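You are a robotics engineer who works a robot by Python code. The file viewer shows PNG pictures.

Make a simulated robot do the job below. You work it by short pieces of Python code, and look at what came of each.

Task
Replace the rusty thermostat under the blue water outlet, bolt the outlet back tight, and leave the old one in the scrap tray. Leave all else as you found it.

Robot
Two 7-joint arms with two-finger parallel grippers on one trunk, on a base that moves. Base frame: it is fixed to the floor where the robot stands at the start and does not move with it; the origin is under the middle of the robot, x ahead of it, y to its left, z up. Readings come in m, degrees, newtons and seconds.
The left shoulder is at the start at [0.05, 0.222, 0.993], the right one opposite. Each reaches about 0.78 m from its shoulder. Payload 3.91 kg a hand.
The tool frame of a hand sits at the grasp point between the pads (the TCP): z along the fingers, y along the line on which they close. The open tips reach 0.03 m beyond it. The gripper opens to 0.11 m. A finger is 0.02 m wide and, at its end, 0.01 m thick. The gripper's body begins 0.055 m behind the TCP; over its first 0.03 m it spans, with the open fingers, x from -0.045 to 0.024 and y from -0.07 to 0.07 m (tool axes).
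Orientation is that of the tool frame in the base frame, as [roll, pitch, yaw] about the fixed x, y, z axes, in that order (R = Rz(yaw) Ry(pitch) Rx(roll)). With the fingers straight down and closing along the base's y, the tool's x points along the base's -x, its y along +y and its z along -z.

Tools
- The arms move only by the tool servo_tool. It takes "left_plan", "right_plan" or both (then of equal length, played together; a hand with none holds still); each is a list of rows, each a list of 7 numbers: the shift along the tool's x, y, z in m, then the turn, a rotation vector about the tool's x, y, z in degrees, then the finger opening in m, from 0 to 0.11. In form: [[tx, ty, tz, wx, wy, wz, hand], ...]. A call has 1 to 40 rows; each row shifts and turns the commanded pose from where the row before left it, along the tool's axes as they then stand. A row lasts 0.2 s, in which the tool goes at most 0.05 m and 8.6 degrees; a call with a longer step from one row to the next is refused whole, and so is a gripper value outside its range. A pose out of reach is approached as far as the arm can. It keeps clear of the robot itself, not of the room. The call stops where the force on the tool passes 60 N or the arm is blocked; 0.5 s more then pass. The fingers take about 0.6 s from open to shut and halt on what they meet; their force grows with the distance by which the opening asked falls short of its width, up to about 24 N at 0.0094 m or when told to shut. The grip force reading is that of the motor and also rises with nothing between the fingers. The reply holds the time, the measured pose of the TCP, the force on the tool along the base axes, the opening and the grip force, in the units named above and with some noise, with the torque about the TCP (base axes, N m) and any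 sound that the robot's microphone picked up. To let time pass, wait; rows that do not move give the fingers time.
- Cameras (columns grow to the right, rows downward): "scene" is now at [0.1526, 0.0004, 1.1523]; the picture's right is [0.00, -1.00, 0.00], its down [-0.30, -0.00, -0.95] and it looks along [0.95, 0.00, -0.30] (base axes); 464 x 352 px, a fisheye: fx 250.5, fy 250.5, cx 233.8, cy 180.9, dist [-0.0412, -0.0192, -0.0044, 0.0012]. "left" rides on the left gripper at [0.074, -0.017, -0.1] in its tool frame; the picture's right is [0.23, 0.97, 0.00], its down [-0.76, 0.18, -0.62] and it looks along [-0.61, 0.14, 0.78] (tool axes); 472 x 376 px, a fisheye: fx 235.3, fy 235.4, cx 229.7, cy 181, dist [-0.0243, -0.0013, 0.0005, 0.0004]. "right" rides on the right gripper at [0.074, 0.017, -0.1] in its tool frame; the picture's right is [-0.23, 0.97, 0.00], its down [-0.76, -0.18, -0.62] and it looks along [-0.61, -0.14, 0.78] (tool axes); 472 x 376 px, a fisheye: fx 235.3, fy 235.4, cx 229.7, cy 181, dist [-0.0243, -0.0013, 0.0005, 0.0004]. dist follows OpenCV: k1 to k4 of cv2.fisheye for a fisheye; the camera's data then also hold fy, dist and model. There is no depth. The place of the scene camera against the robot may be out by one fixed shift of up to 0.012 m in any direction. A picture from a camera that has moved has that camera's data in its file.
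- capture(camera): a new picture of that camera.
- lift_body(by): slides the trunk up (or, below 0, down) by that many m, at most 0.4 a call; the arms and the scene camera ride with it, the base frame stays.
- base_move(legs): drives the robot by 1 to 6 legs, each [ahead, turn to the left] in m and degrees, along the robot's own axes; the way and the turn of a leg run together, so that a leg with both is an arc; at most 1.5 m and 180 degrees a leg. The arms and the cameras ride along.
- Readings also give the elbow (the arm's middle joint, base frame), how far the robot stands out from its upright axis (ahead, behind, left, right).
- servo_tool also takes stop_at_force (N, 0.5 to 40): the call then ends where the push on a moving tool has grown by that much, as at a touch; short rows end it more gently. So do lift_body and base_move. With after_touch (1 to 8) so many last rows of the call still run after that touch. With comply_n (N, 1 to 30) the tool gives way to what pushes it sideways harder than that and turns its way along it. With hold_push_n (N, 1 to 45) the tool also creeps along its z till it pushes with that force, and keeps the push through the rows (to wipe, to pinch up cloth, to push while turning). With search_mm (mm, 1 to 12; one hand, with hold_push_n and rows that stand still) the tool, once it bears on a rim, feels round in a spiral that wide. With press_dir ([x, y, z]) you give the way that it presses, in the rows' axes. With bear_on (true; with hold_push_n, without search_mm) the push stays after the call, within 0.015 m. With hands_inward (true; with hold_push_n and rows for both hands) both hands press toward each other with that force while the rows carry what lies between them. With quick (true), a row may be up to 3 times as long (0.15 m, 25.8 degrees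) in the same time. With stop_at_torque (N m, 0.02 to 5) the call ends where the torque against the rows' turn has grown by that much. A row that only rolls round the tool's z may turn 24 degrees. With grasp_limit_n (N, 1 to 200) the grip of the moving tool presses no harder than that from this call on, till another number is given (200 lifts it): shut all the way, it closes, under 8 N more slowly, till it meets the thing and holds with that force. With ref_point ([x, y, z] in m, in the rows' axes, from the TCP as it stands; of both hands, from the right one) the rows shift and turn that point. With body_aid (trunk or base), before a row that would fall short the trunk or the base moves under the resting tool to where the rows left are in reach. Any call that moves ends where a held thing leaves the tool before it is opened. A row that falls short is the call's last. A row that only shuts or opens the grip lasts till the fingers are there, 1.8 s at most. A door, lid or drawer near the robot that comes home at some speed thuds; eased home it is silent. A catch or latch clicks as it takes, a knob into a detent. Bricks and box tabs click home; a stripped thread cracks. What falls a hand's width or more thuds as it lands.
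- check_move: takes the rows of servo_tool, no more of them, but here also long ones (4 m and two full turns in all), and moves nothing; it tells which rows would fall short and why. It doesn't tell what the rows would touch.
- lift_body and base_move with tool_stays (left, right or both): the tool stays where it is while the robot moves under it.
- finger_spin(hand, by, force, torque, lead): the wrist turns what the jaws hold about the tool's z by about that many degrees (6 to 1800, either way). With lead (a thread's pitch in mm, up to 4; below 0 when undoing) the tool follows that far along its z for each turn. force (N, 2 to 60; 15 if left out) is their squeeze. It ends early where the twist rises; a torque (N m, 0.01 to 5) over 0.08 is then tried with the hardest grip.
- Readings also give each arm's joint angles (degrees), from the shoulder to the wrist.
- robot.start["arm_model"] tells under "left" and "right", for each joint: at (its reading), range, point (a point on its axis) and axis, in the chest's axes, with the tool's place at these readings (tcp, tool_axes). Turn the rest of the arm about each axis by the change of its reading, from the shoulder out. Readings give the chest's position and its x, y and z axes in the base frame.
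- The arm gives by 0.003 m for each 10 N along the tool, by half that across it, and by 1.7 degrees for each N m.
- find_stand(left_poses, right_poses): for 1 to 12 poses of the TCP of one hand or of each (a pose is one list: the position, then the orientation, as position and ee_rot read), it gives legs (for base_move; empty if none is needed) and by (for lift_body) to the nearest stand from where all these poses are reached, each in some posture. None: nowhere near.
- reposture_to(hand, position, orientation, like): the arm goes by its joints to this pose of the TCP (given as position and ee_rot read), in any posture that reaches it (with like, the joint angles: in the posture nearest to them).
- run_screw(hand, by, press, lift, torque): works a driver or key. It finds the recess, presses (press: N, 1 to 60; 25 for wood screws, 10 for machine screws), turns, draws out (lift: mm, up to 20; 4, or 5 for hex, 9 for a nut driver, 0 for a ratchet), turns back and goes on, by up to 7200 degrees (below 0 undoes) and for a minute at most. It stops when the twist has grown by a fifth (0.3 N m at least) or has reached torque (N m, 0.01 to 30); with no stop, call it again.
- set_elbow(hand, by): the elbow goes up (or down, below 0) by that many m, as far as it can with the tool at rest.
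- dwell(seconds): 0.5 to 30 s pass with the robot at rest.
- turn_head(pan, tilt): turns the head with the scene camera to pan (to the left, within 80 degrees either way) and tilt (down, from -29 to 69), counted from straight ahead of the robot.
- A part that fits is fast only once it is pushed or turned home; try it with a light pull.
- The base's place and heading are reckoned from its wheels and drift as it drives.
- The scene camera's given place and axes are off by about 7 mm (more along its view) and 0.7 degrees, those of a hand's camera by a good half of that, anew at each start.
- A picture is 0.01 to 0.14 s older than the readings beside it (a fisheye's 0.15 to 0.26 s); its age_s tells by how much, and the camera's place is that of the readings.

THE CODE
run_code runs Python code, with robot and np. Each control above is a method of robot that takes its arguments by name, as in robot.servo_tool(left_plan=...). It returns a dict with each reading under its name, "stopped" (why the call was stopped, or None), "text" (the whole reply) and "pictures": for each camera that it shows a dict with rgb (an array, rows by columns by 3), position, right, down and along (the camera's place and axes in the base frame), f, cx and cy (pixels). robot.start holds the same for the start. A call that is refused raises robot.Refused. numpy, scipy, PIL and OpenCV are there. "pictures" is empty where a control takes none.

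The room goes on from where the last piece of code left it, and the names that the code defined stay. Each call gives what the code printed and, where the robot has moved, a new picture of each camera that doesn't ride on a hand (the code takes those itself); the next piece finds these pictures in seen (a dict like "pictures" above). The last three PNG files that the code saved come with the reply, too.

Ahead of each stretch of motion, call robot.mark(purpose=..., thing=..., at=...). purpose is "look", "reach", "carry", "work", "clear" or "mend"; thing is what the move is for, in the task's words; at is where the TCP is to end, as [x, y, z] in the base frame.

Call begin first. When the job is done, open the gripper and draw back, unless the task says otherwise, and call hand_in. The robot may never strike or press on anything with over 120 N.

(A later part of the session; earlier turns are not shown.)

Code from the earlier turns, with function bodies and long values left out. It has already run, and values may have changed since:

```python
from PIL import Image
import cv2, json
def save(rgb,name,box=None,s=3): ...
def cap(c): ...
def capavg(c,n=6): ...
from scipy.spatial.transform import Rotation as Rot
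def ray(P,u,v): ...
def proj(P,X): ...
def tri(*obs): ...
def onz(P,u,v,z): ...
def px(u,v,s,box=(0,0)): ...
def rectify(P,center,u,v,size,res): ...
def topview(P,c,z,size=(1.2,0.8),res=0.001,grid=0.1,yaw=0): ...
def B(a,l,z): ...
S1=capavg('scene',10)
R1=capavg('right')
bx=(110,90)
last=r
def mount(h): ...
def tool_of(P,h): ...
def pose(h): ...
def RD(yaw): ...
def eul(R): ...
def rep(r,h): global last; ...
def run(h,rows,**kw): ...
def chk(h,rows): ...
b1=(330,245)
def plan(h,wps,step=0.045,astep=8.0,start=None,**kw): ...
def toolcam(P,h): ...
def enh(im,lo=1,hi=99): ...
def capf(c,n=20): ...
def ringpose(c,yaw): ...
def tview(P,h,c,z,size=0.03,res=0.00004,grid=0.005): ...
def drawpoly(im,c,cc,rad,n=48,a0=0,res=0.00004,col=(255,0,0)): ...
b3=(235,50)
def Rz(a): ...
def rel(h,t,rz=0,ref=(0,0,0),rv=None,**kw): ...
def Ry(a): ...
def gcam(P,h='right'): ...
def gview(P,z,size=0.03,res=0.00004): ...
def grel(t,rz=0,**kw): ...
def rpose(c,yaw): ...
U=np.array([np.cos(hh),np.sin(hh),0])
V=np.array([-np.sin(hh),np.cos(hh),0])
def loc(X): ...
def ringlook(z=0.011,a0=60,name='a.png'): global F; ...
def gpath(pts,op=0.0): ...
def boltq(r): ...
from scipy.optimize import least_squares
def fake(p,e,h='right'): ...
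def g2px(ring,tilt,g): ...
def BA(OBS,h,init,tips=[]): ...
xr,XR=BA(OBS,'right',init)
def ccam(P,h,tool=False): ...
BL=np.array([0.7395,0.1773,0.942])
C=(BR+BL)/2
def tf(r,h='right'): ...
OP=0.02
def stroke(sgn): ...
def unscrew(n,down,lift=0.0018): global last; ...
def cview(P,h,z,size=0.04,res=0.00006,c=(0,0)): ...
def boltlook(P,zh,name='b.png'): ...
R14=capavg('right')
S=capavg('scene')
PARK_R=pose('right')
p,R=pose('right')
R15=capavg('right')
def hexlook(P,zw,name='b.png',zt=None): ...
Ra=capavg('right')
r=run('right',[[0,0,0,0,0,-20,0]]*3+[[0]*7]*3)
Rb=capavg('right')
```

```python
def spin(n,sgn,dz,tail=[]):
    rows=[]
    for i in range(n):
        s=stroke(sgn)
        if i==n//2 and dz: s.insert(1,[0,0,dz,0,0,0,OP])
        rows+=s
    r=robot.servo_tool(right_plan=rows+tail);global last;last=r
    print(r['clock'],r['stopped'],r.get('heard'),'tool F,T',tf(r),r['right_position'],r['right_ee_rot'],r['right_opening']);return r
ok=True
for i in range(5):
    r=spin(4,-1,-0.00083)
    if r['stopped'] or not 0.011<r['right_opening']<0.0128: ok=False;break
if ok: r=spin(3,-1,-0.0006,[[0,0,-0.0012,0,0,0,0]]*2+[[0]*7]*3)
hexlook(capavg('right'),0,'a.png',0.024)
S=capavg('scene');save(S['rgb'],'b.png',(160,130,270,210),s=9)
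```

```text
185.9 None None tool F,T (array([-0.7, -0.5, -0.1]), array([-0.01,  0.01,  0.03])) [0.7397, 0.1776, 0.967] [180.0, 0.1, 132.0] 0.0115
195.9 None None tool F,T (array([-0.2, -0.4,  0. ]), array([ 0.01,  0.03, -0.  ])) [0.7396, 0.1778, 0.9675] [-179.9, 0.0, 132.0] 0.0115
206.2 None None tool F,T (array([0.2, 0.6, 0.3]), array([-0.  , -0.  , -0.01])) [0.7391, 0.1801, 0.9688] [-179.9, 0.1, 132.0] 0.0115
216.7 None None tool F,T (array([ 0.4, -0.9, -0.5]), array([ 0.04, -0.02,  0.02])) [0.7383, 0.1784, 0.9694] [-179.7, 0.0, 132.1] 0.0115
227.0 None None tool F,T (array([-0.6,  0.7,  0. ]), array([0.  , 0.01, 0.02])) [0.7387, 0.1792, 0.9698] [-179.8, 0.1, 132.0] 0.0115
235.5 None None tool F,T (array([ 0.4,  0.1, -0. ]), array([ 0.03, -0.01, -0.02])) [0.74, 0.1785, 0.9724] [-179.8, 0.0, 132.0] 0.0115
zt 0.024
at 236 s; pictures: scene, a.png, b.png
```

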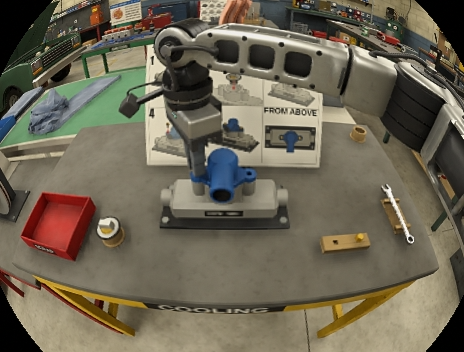

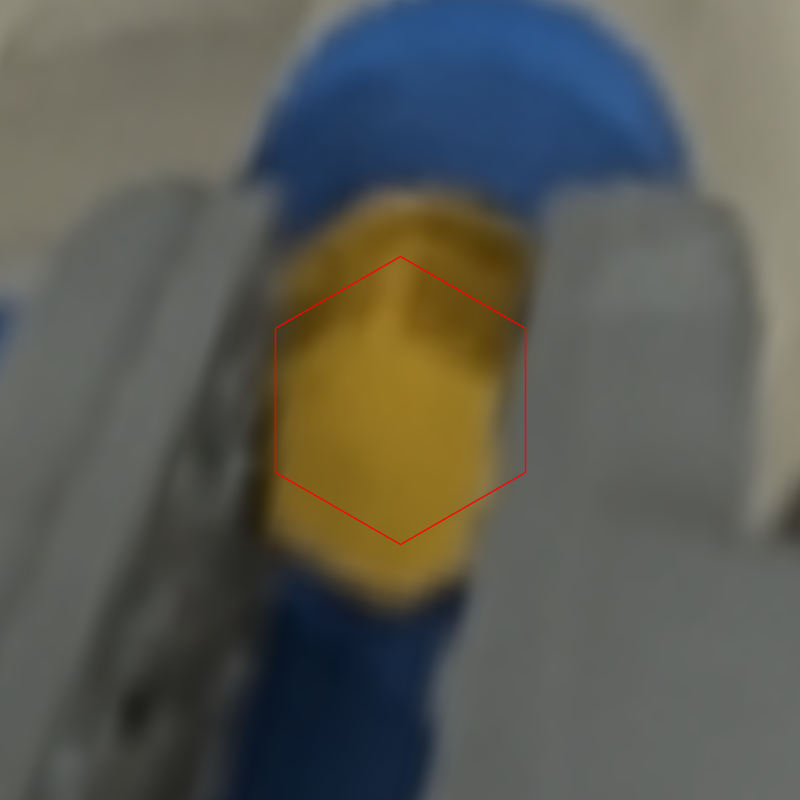

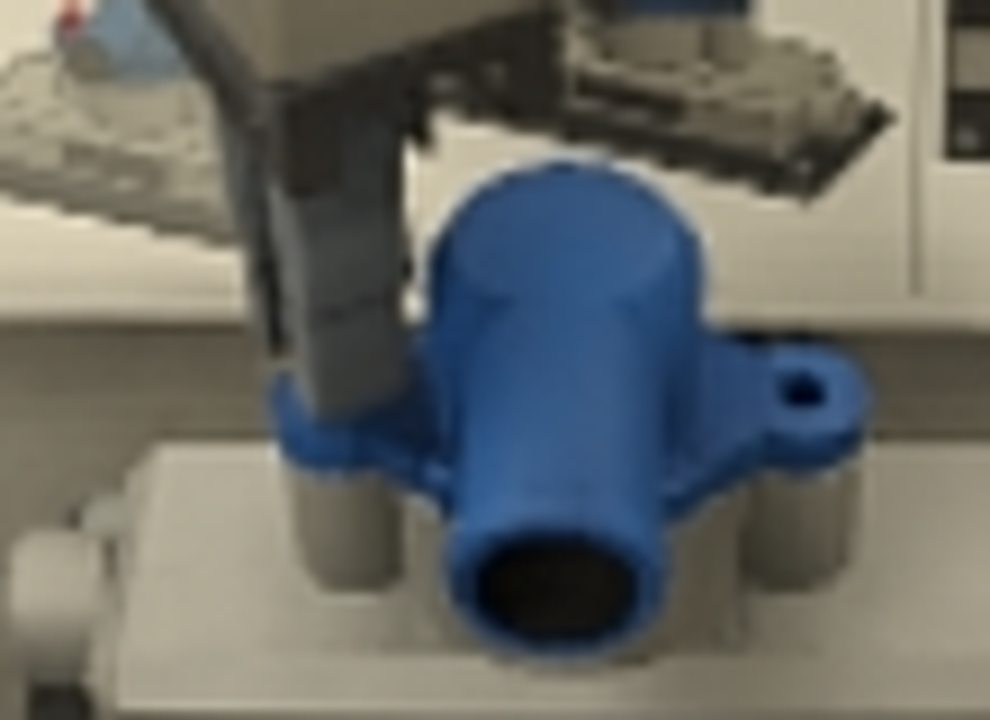

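```python
robot.mark(purpose='carry',thing='left bolt to the wooden block',at=[0.6933,-0.0868,0.893])
r=run('right',[[0,0,-0.002,0,0,0,0]]+[[0,0,-0.004,0,0,0,0]]*4,stop_at_force=4)
if not r['stopped']:
    p,R=pose('right')
    r=run('right',plan('right',[([p[0],p[1],1.05],132),([0.705,0.03,1.04],132),([0.6933,-0.0868,0.96],132),([0.6933,-0.0868,0.913],132)],step=0.03,blend=0.02,hold=3));print(r['right_position'])
R16=capavg('right');boltlook(R16,0.858)
```

```text
right t 237.0 stop: None | p [0.7402 0.1783 0.9903] [-1.7988e+02 -1.1000e-01  1.3199e+02] F [-0.3, 0.3, -0.4] T [0.0, -0.04, 0.0] op 0.0115 gf 23.9 q [94.1, 0.9, -86.8, 70.9, -87.1, 94.5, -49.9]
    {"right joints allow a turn about the tool's z of": [220.0, -120.0]}
right t 240.7 stop: None | p [ 0.6914 -0.0872  0.9125] [-1.7989e+02 -6.0000e-02  1.3205e+02] F [-0.1, 0.3, 0.5] T [0.01, 0.02, -0.01] op 0.0115 gf 23.7 q [81.4, 54.6, -86.9, 123.0, -96.3, 89.4, -51.8]
    {'left_mean force': [0.36, -0.07, 0.11], 'right_mean force': [0.13, -0.11, -0.27], "right joints allow a turn about the tool's z of": [220.0, -120.0]}
[0.6928, -0.0865, 0.9125]
at 241 s; pictures: scene, b.png
```

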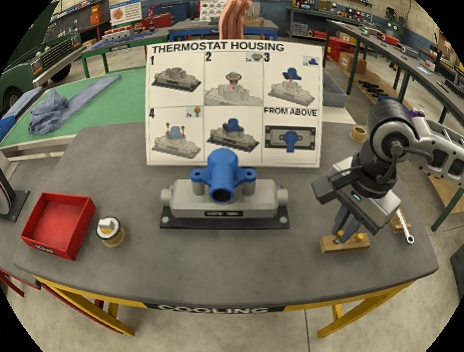

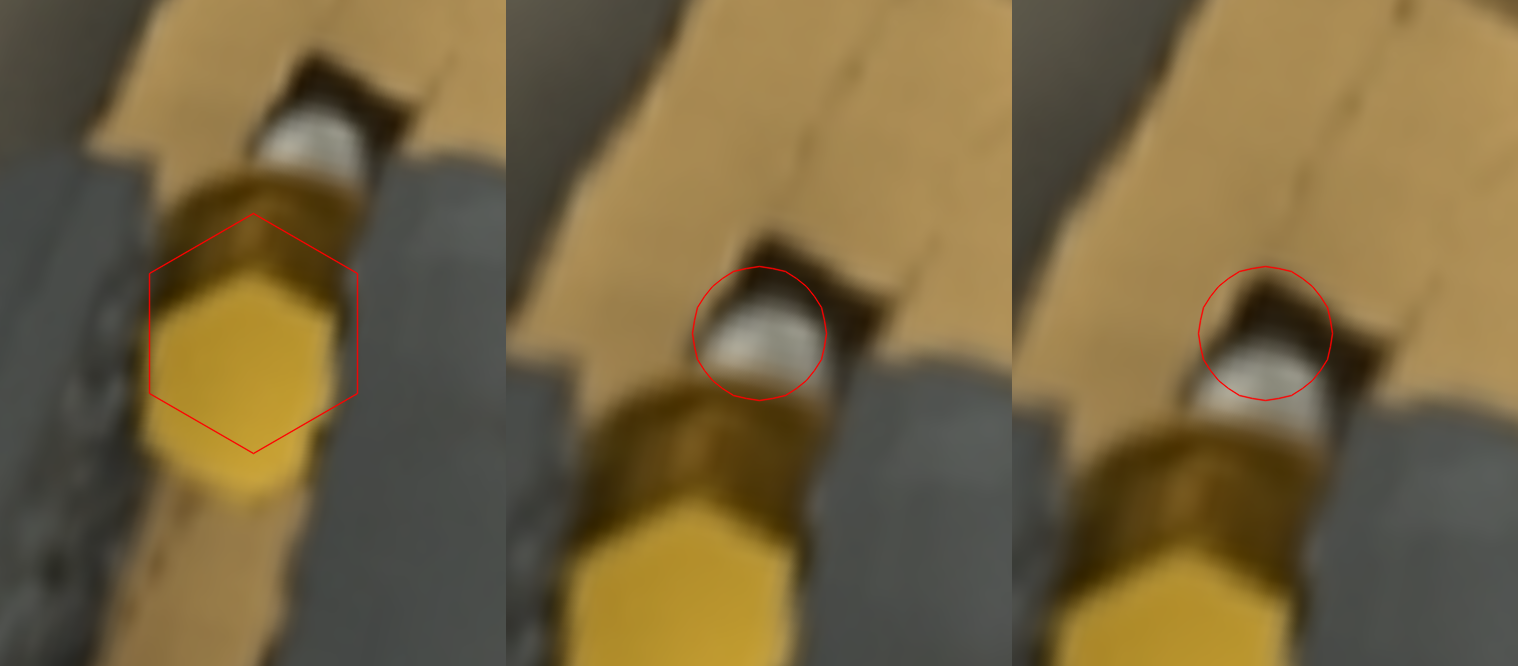

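```python
r=run('right',[[-0.0005,0.0017,0.001,0,0,0,0]]+[[0,0,0.002,0,0,0,0]]*2+[[0,0,0.0042,0,0,0,0]]*3+[[0,0,0.0012,0,0,0,0]]*6,stop_at_force=4);print(tf(r),r['right_position'])
PARK_L=pose('right')
if PARK_L[0][2]<0.896:
    robot.mark(purpose='clear',thing='left bolt in the block',at=list(PARK_L[0]+[0,0,0.04]))
    r=run('right',[[0,0,0,0,0,0,0.022]])
# scene camera S1: resect against known points
def resect(P,obs,sp=0.01,sr=0.02):
    def cam(x):
        Q=dict(P);Rr=Rot.from_rotvec(x[3:]).as_matrix();Q['position']=P['position']+x[:3]
        for k in('right','down','along'):Q[k]=Rr@P[k]
        return Q
    s=least_squares(lambda x:np.r_[np.concatenate([(proj(cam(x),X)-uv)/0.5 for X,uv in obs]),x[:3]/sp,x[3:]/sr],np.zeros(6),x_scale=1e-3)
    print('resect',(s.x[:3]*1000).round(1),np.degrees(s.x[3:]).round(2),round(s.cost,1));return cam(s.x)
S1c=resect(S1,[(XR['BR'],px(720,826,5,bx)),(XR['BL'],px(407,823,5,bx)),(XR['pb1'],px(933,1114,5,bx)),(XR['HR'],px(453,606,8,b1)),(XR['HL'],px(251,668,8,b1))])
X,e=tri((S1c,*px(553,942,5,bx)),(ccam(R1,'right'),*px(503,122,10,b3)));print(loc(X),e)
im=cv2.resize(S1['rgb'][215:305,175:275],None,fx=10,fy=10,interpolation=cv2.INTER_CUBIC)
def circ(im,P,c,rad,u,v,box,s,col=(255,0,0)):
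    a=np.linspace(0,2*np.pi,60);X=np.array(c)+rad*(np.cos(a)[:,None]*u+np.sin(a)[:,None]*v);q=(proj(P,X)-box+0.5)*s-0.5
    cv2.polylines(im,[q.round().astype(np.int32)],True,col,1,cv2.LINE_AA)
Z=np.array([0,0,1.]);C0=C*[1,1,0]
circ(im,S1c,X,0.017,V,Z,(175,215),10);circ(im,S1c,C0+0.975*Z,0.02,U,V,(175,215),10);circ(im,S1c,C0+0.933*Z,0.026,U,V,(175,215),10);circ(im,S1c,C0-0.024*U+X[2]*Z,0.016,V,Z,(175,215),10,(0,255,0))
Image.fromarray(im).save('a.png')
```

```text
right t 243.4 stop: stopped in row 11 (right hand): the force on the tool changed by as much as was asked; the commanded pose now lies on the row's line, as far along as the tool got | p [ 0.6927 -0.0877  0.8924] [-1.7995e+02 -2.0000e-02  1.3186e+02] F [0.7, 0.5, 0.5] T [-0.02, -0.01, 0.0] op 0.0115 gf 23.6 q [79.1, 54.2, -88.3, 121.9, -99.2, 87.4, -52.3]
    {"right joints allow a turn about the tool's z of": [220.0, -120.0], 'stopped in row 11 (right hand)': "the force on the tool changed by as much as was asked; the commanded pose now lies on the row's line, as far along as the tool got"}
(array([-0.1,  0.9, -0.5]), array([ 0.01, -0.02,  0.  ])) [0.6942, -0.0871, 0.892]
right t 243.9 stop: None | p [ 0.6926 -0.0877  0.8923] [-1.7995e+02 -2.0000e-02  1.3187e+02] F [0.0, -0.6, 0.6] T [-0.02, 0.02, -0.01] op 0.0218 gf 0.1 q [79.1, 54.2, -88.3, 121.9, -99.2, 87.4, -52.3]
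    {'left_mean force': [-0.12, -0.18, 0.08], 'right_mean force': [0.18, -0.2, 0.41], "right joints allow a turn about the tool's z of": [220.0, -120.0]}
resect [14.3 -4.2 -4.5] [-0.05 -0.13 -0.17] 2.0
[-7.150e-02  8.000e-04  9.596e-01] [0.0016, 0.0016]
at 244 s; pictures: scene, a.png
```

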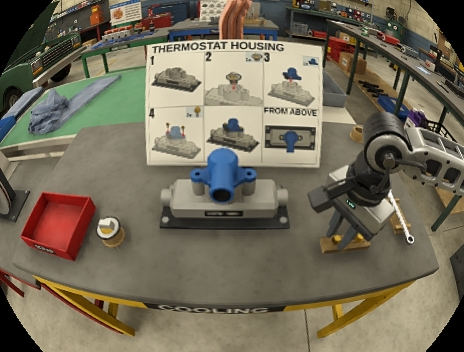

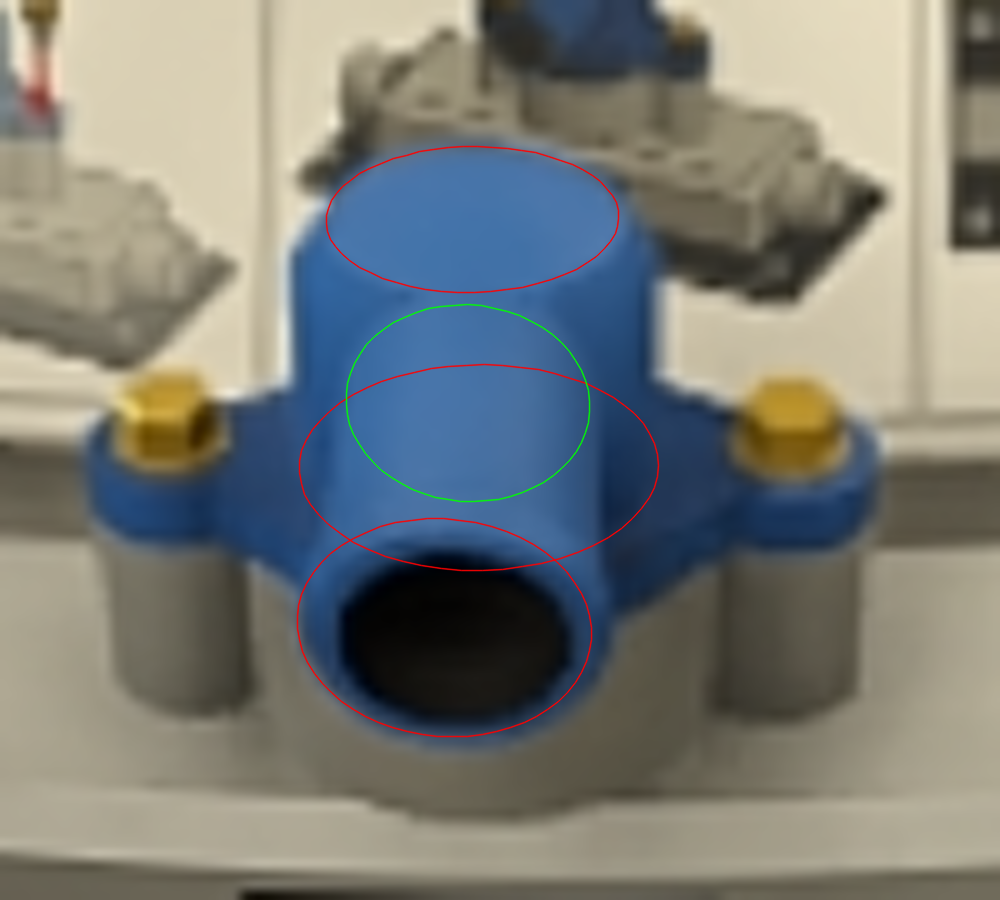

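```python
GO=C0-0.034*U+0.973*Z
robot.mark(purpose='reach',thing='blue water outlet',at=list(GO))
p,R=pose('right')
rows=plan('right',[(p+[0,0,0.045],132),([0.70,0.05,1.03],60),(GO+[0,0,0.065],18),(GO+[0,0,0.035],11.8)],step=0.04,blend=0.025,hold=3,op=0.05,opfrac=(0.2,0.7))
chk('right',rows)
r=run('right',rows);print(r['right_position'])
R17=capavg('right');save(R17['rgb'],'a.png',(80,0,380,240),s=4)
def earlook(P,zt,name='b.png',cx=0.034):
    c=[cx,0];T=ccam(P,'right',True);res=0.0001
    im=np.clip(rectify(T,[cx,0,zt],[0,1,0],[-1,0,0],(0.14,0.09),res),0,255).astype(np.uint8).copy()
    for s in(-1,1):drawpoly(im,c,[cx,s*0.045],0.0045,32,0,res);drawpoly(im,c,[cx,s*0.045],0.0125,48,0,res)
    Image.fromarray(im).save(name)
earlook(R17,tool_of(R17,'right')[0][2]-0.935)
```

```text
21 every row is in reach
right t 248.2 stop: None | p [0.7145 0.1269 1.0071] [ 1.7998e+02 -6.0000e-02  1.1920e+01] F [0.0, 1.2, 0.4] T [-0.01, 0.0, 0.02] op 0.0489 gf 0.1 q [95.2, 11.7, -84.9, 88.2, -85.2, 96.2, 76.9]
    {'left_mean force': [0.1, 0.34, 0.31], 'right_mean force': [-0.03, 0.18, -0.39], "right joints allow a turn about the tool's z of": [90.0, -240.0]}
[0.716, 0.1277, 1.0076]
at 248 s; pictures: scene, a.png, b.png
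```

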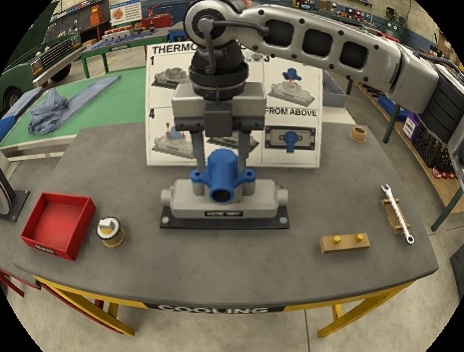

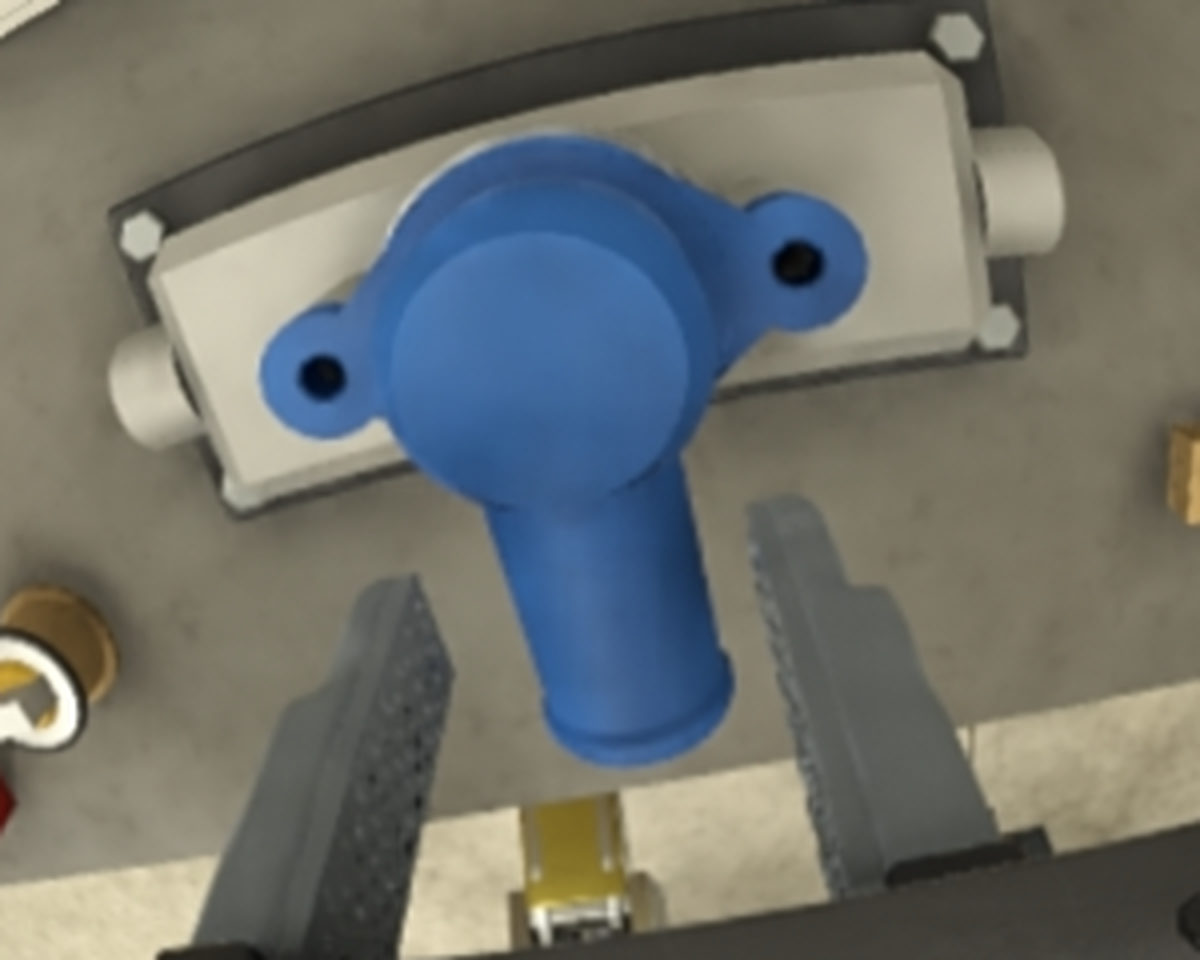

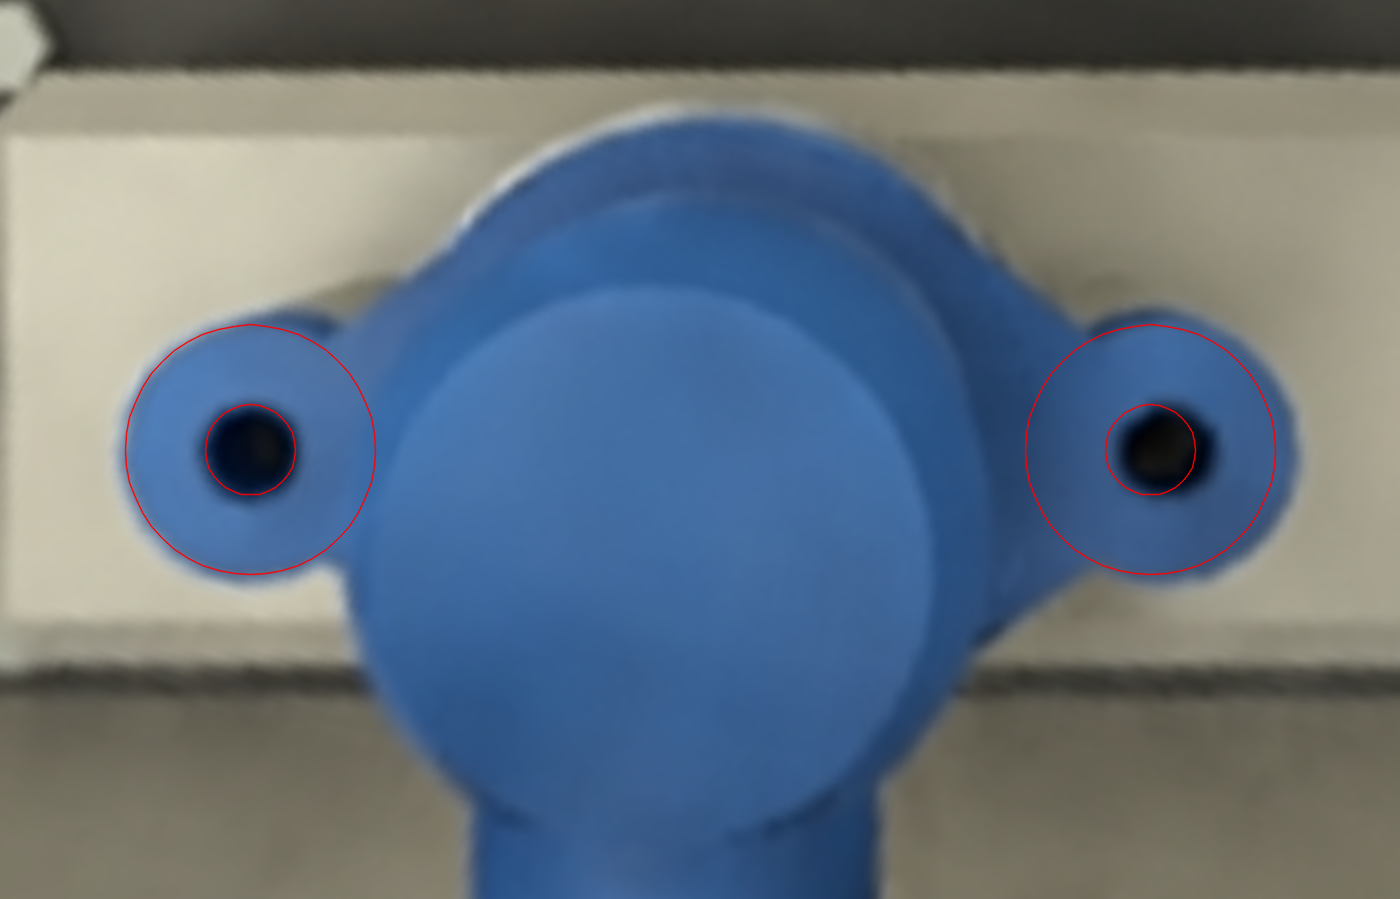

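```python
r=run('right',rel('right',[0.0005,0.0007,0.034],step=0.012,hold=3,op=0.044));print(r['right_position'])
R18=capavg('right');earlook(R18,0.036,'a.png')
if np.linalg.norm(r['right_mean force'])<2:
    r=run('right',[[0]*7]*3,grasp_limit_n=200);print(tf(r),r['right_position'])
    R19=capavg('right');earlook(R19,0.036);OUT_HOME=pose('right');OUT_HOME_R=r['right_position']
```

```text
right t 249.7 stop: None | p [0.7172 0.1267 0.9732] [-1.7995e+02 -4.0000e-02  1.1930e+01] F [-0.5, 0.7, -0.4] T [0.0, -0.02, -0.04] op 0.0438 gf 0.1 q [92.0, 12.0, -87.4, 88.9, -88.2, 93.1, 76.9]
    {'left_mean force': [0.1, 0.15, -0.32], 'right_mean force': [0.0, -0.32, -0.26], "right joints allow a turn about the tool's z of": [90.0, -240.0]}
[0.7175, 0.1278, 0.9719]
right t 250.7 stop: None | p [0.7172 0.1272 0.9733] [-1.7996e+02 -3.0000e-02  1.1880e+01] F [0.5, 0.0, 0.4] T [0.02, -0.03, -0.01] op 0.0329 gf 23.7 q [92.0, 11.9, -87.4, 88.8, -88.2, 93.1, 77.0]
    {'left_mean force': [-0.12, 0.11, -0.22], 'right_mean force': [0.04, -0.72, 0.22], "right joints allow a turn about the tool's z of": [90.0, -240.0]}
(array([-0.1,  0.7, -0.2]), array([0.01, 0.03, 0.01])) [0.7175, 0.1282, 0.972]
at 251 s; pictures: scene, a.png, b.png
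```

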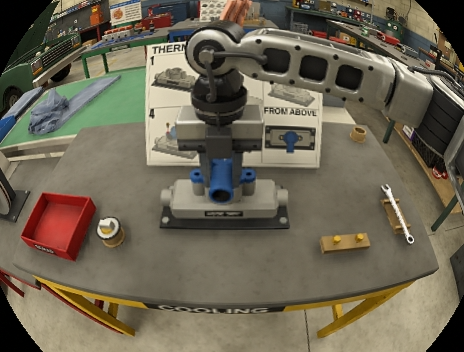

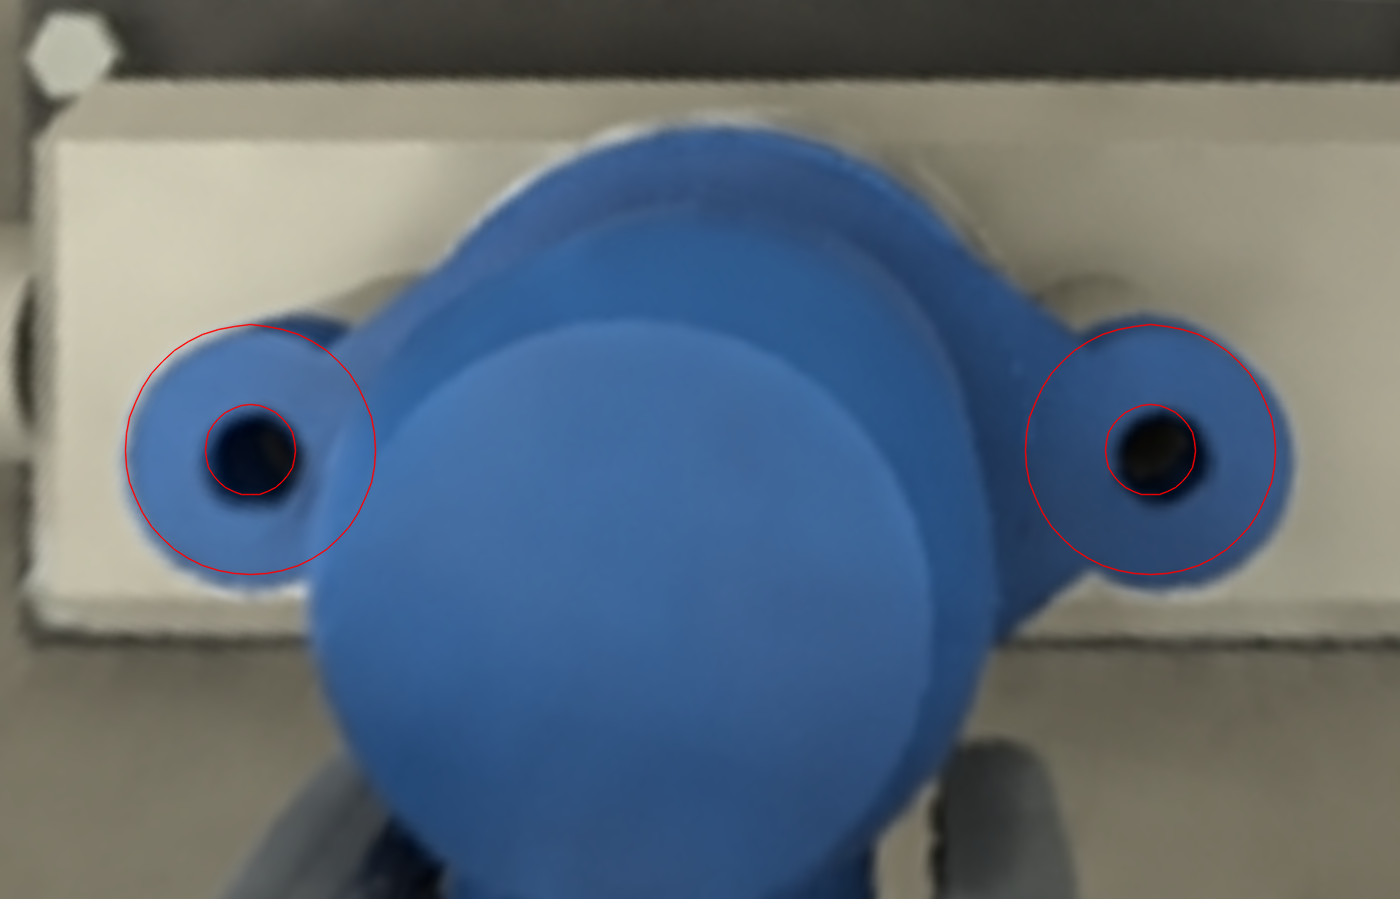

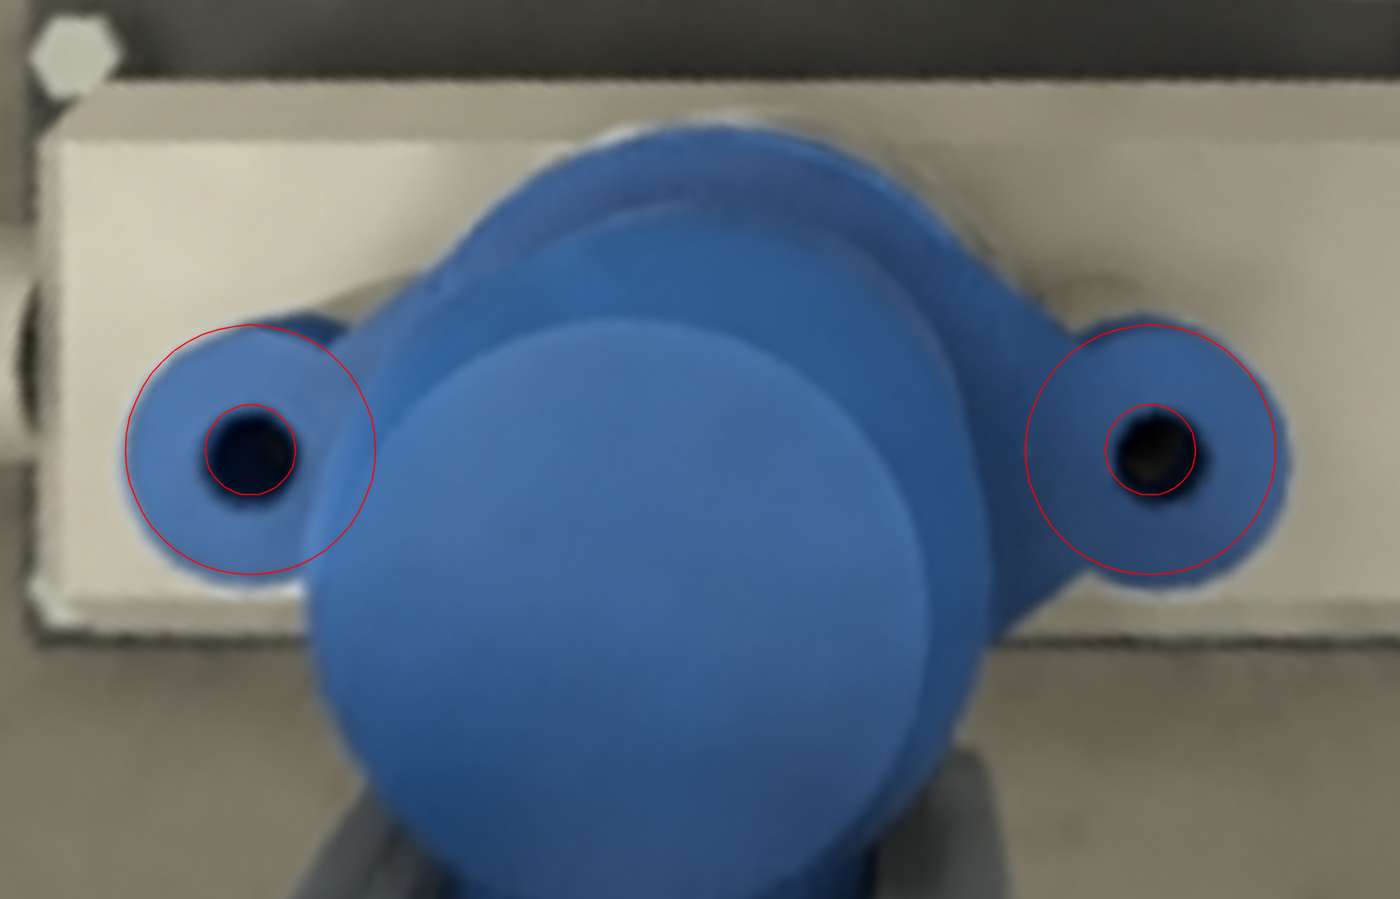

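```python
robot.mark(purpose='carry',thing='blue water outlet, off the housing',at=[0.755,-0.075,0.96])
r=run('right',[[0,0,-0.002,0,0,0,0]]*2+[[0,0,-0.005,0,0,0,0]]*7+[[0]*7]*3,stop_at_force=8);print(tf(r),r['right_position'])
R20=capavg('right');earlook(R20,0.036);OUT_UP=pose('right')
S=capavg('scene');save(S['rgb'],'a.png',(160,110,290,220),s=8)
```

```text
right t 253.3 stop: None | p [0.7174 0.1262 1.0134] [1.7991e+02 8.0000e-02 1.1940e+01] F [-0.3, -0.5, -3.3] T [0.0, 0.06, 0.01] op 0.0329 gf 24.1 q [95.7, 11.5, -84.5, 87.4, -84.7, 96.9, 76.5]
    {'left_mean force': [-0.06, 0.24, 0.37], 'right_mean force': [-0.07, -0.05, -3.43], "right joints allow a turn about the tool's z of": [130.0, -240.0]}
(array([-0.1,  0. ,  3.4]), array([ 0.01, -0.06, -0.01])) [0.7161, 0.127, 1.0126]
at 253 s; pictures: scene, b.png, a.png
```

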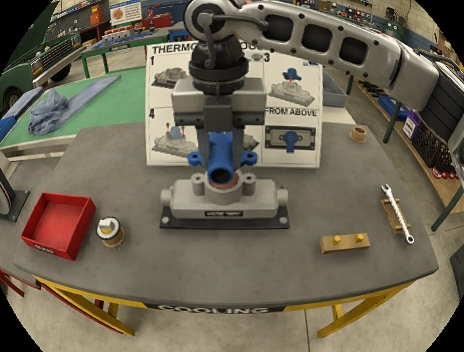

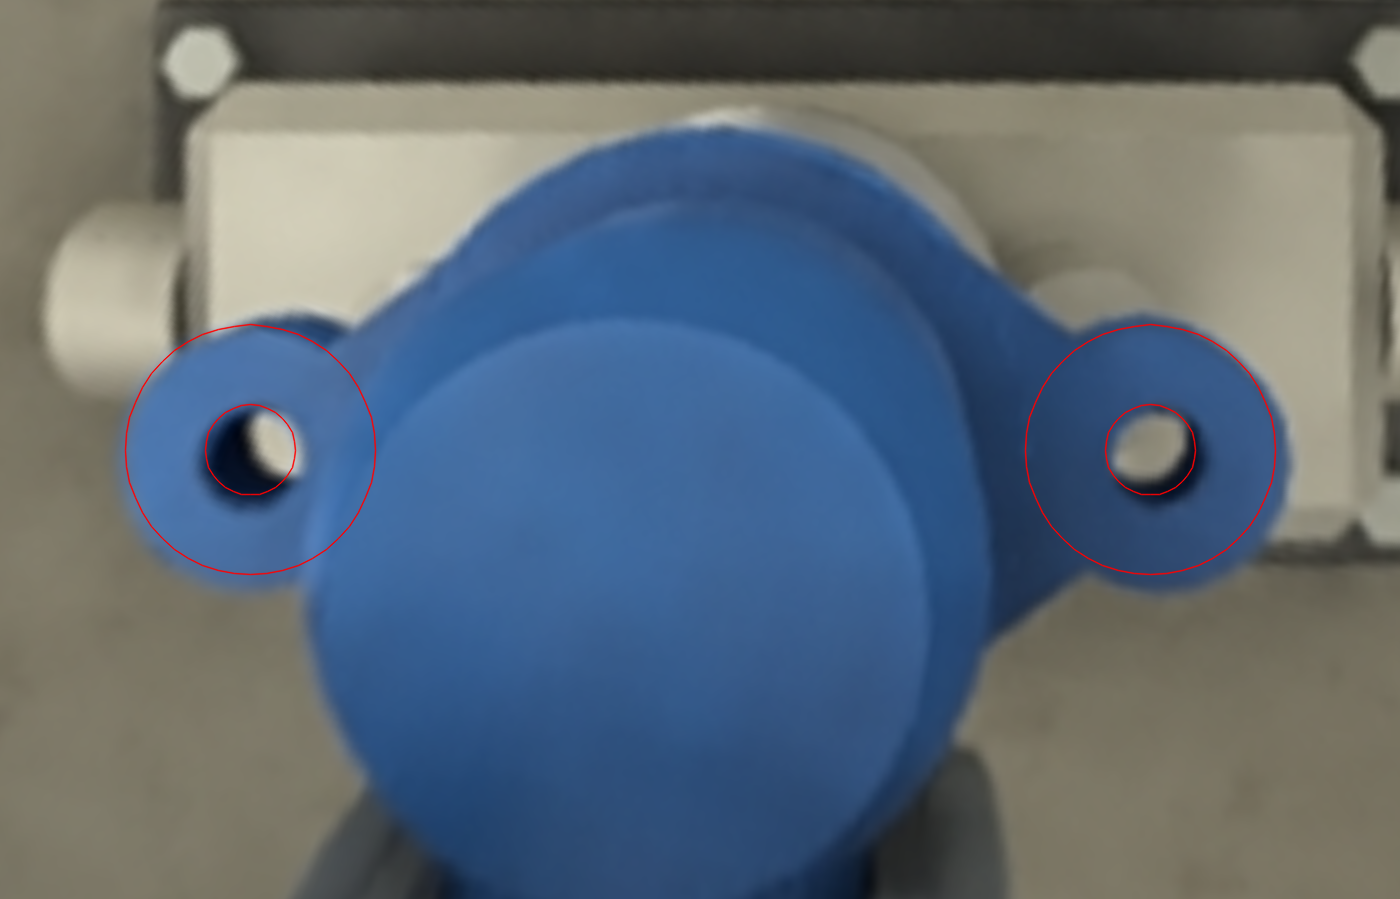

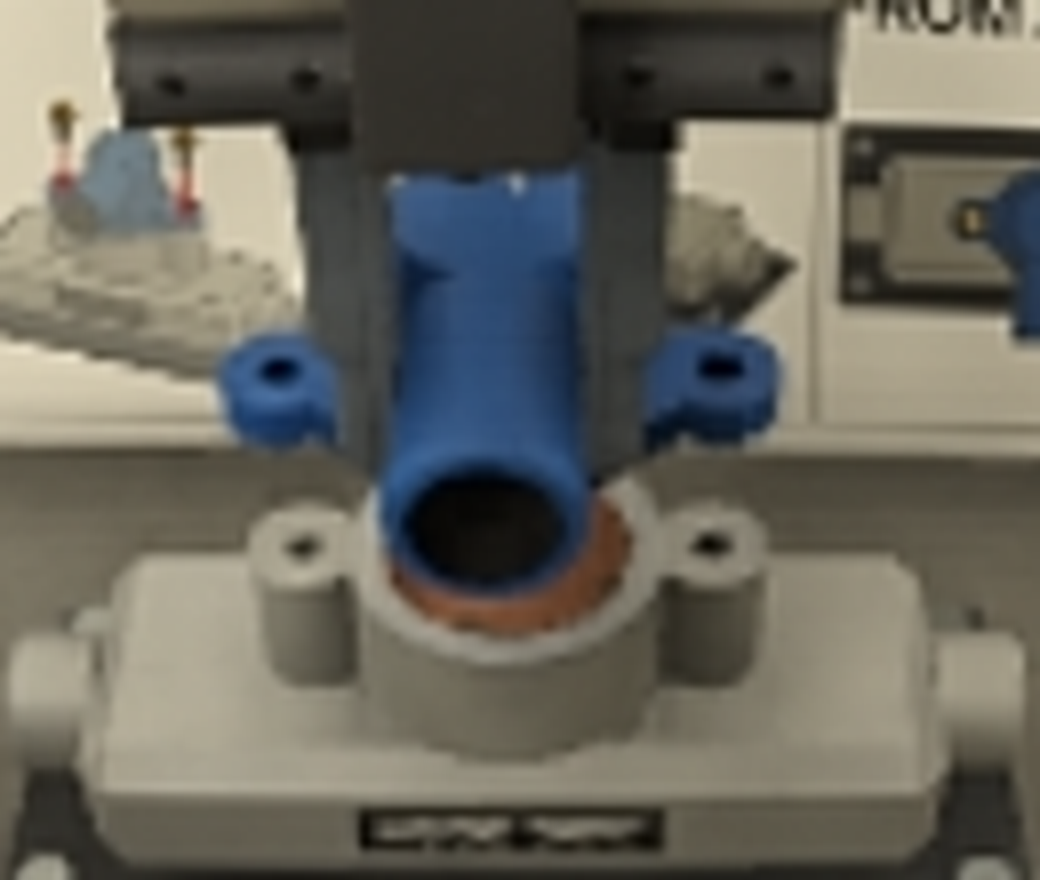

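```python
p,R=pose('right');W=C0-0.015*U-0.225*V
robot.mark(purpose='carry',thing='blue water outlet, off the housing',at=list(W+0.915*Z))
r=run('right',plan('right',[(p+[0,0,0.008],11.9),(W+1.01*Z+0.04*V,11.9),(W+0.915*Z,11.9)],step=0.022,blend=0.04,hold=2));print(tf(r))
S21=capavg('scene',10);save(S21['rgb'],'a.png',(80,140,280,260),s=7)
L21=capavg('left',10);save(L21['rgb'],'b.png',(60,20,340,150),s=5)
earlook(capavg('right'),0.036,'c.png')
```

```text
right t 256.8 stop: None | p [ 0.7799 -0.0896  0.915 ] [ 1.7997e+02 -7.0000e-02  1.1870e+01] F [0.0, 0.8, -2.8] T [-0.03, 0.08, 0.03] op 0.0329 gf 24.6 q [86.0, 48.8, -90.0, 102.1, -93.2, 87.7, 53.4]
    {'left_mean force': [0.4, -0.38, -0.37], 'right_mean force': [0.08, -0.17, -3.84], "right joints allow a turn about the tool's z of": [120.0, -220.0]}
(array([0. , 0.2, 3.8]), array([-0.01, -0.08, -0.03]))
at 257 s; pictures: scene, a.png, b.png, c.png
```

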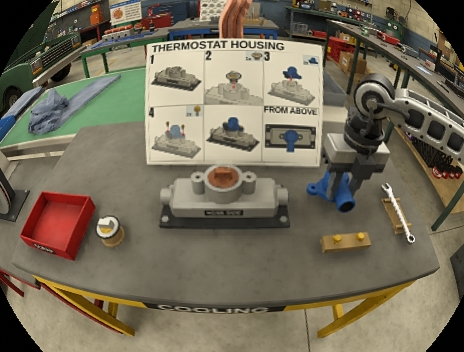

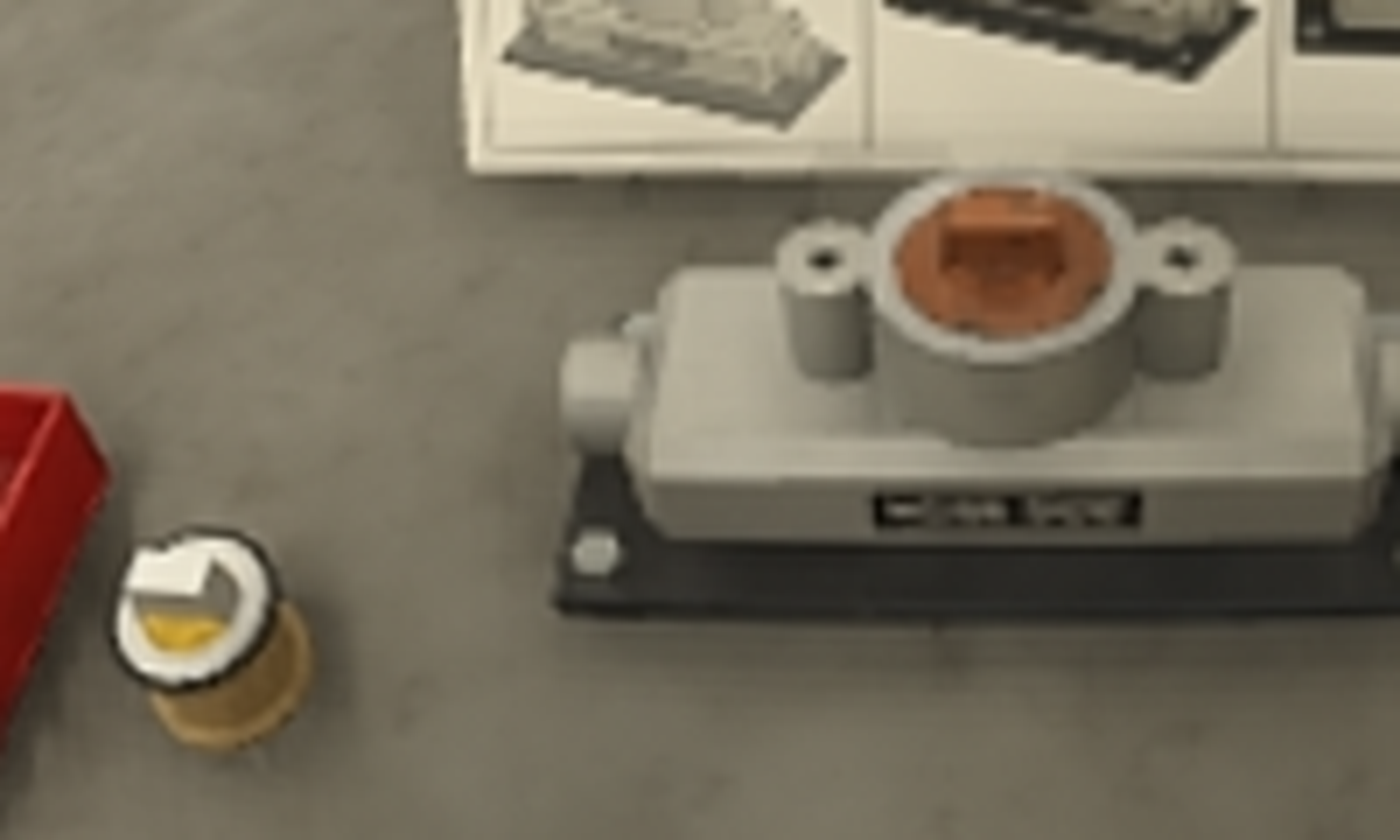

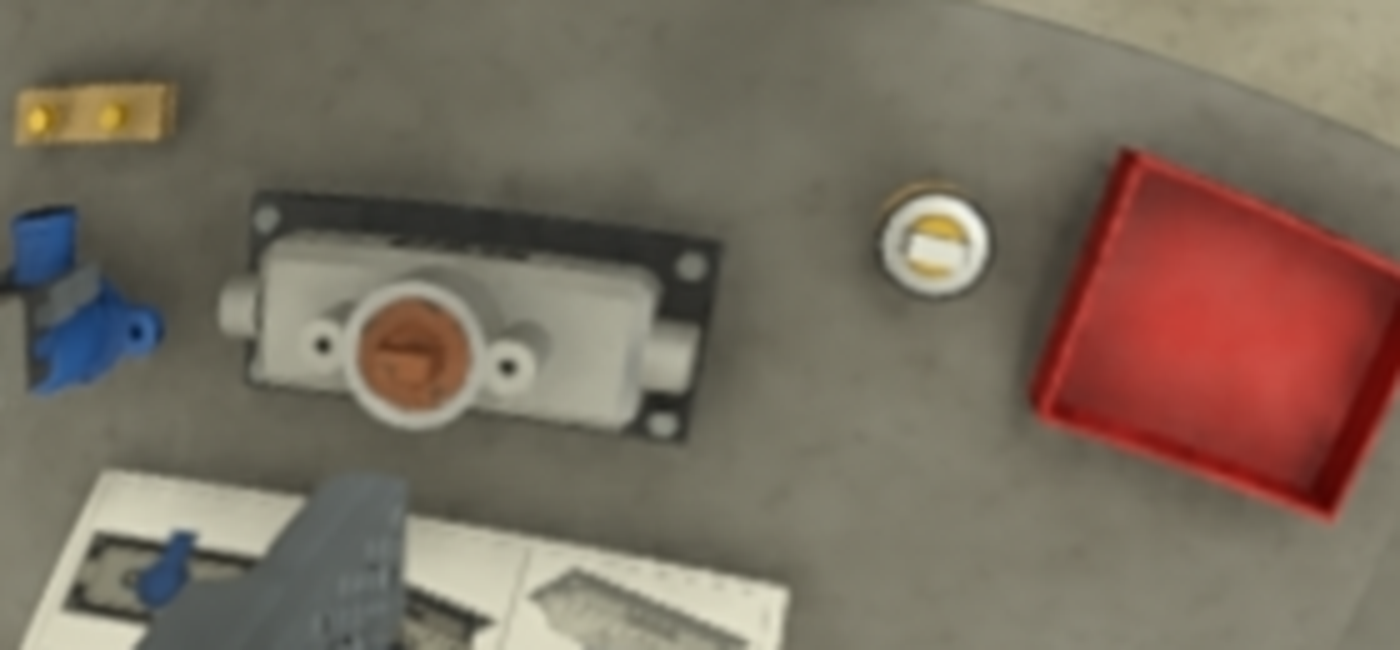

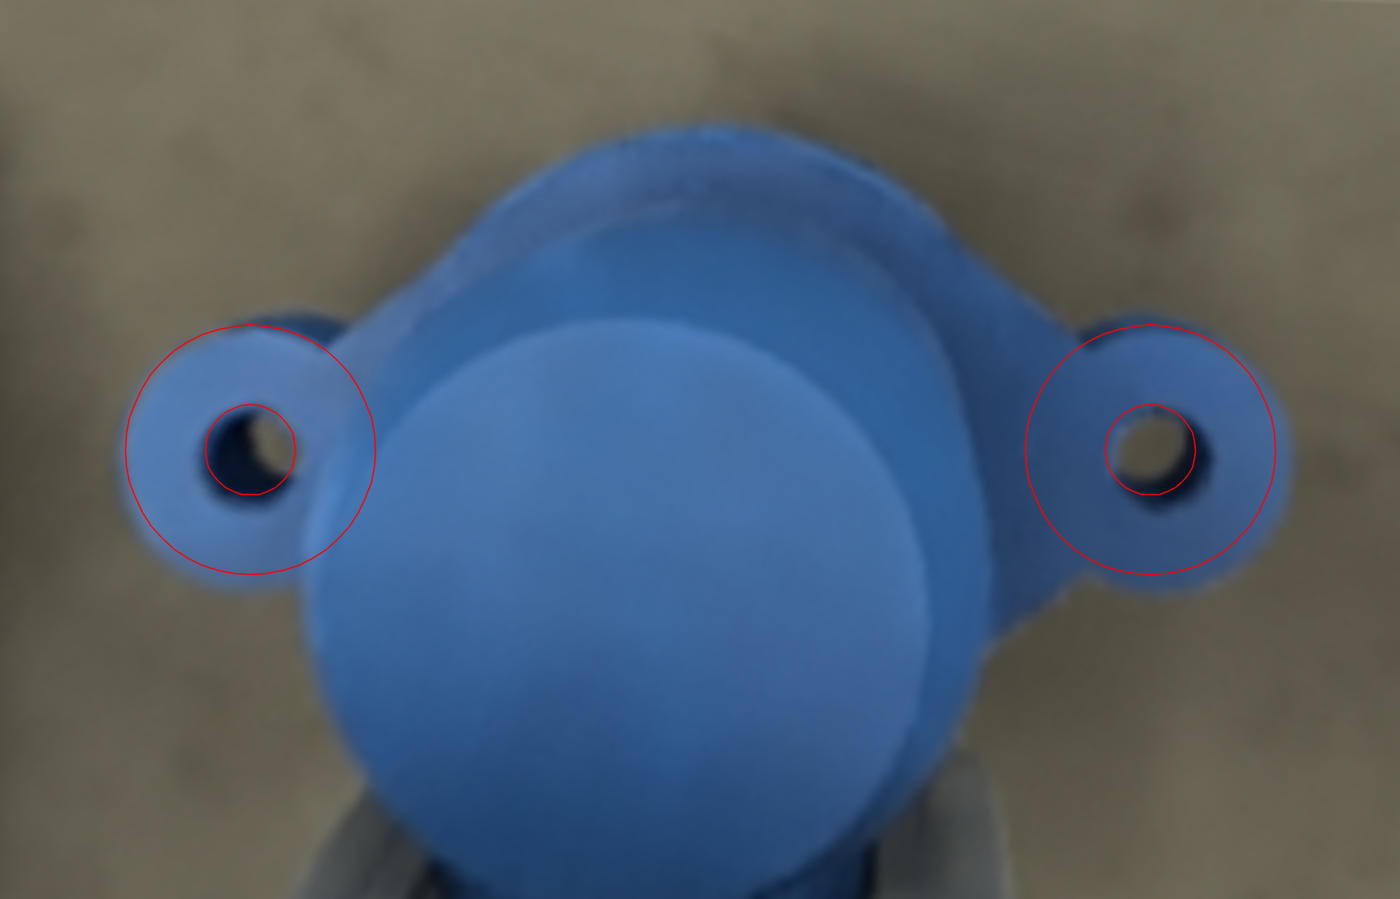

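```python
robot.mark(purpose='reach',thing='rusty thermostat',at=list(C0+0.955*Z))
rows=plan('left',[(C0+1.07*Z+0.01*V-0.01*U,191.8),(C0+0.985*Z,191.8)],op=0.045,blend=0.08,hold=3)
chk('left',rows)
r=run('left',rows);print(r['left_position'],r['right_position'],r['right_opening'])
L22=capavg('left');save(L22['rgb'],'a.png',(90,0,390,240),s=4)
def lview(P,zt,size=(0.13,0.09),res=0.0001,c=(0,0),circles=(0.027,0.034),holes=True):
    T=ccam(P,'left',True)
    im=np.clip(rectify(T,[c[0],c[1],zt],[0,1,0],[-1,0,0],size,res),0,255).astype(np.uint8).copy()
    for rad in circles:drawpoly(im,c,[0,0],rad,64,0,res)
    if holes:
        for s in(-1,1):drawpoly(im,c,[0,s*0.045],0.004,32,0,res)
    return im
Image.fromarray(lview(L22,pose('left')[0][2]-0.922)).save('b.png')
```

```text
14 every row is in reach
left t 259.7 stop: None | p [0.7484 0.1344 0.9848] [ 1.7981e+02  5.0000e-02 -1.6812e+02] F [0.2, -0.6, 0.2] T [0.0, 0.03, -0.04] op 0.0452 gf 0.1 q [120.4, 5.4, -125.2, 82.8, 127.1, -67.0, 60.0]
    {'left_mean force': [0.3, -0.04, -0.14], 'right_mean force': [-0.09, -0.55, -3.08], "left joints allow a turn about the tool's z of": [240.0, -130.0]}
[0.7491, 0.1331, 0.9833] [0.7805, -0.0881, 0.9141] 0.0329
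at 260 s; pictures: scene, a.png, b.png
```

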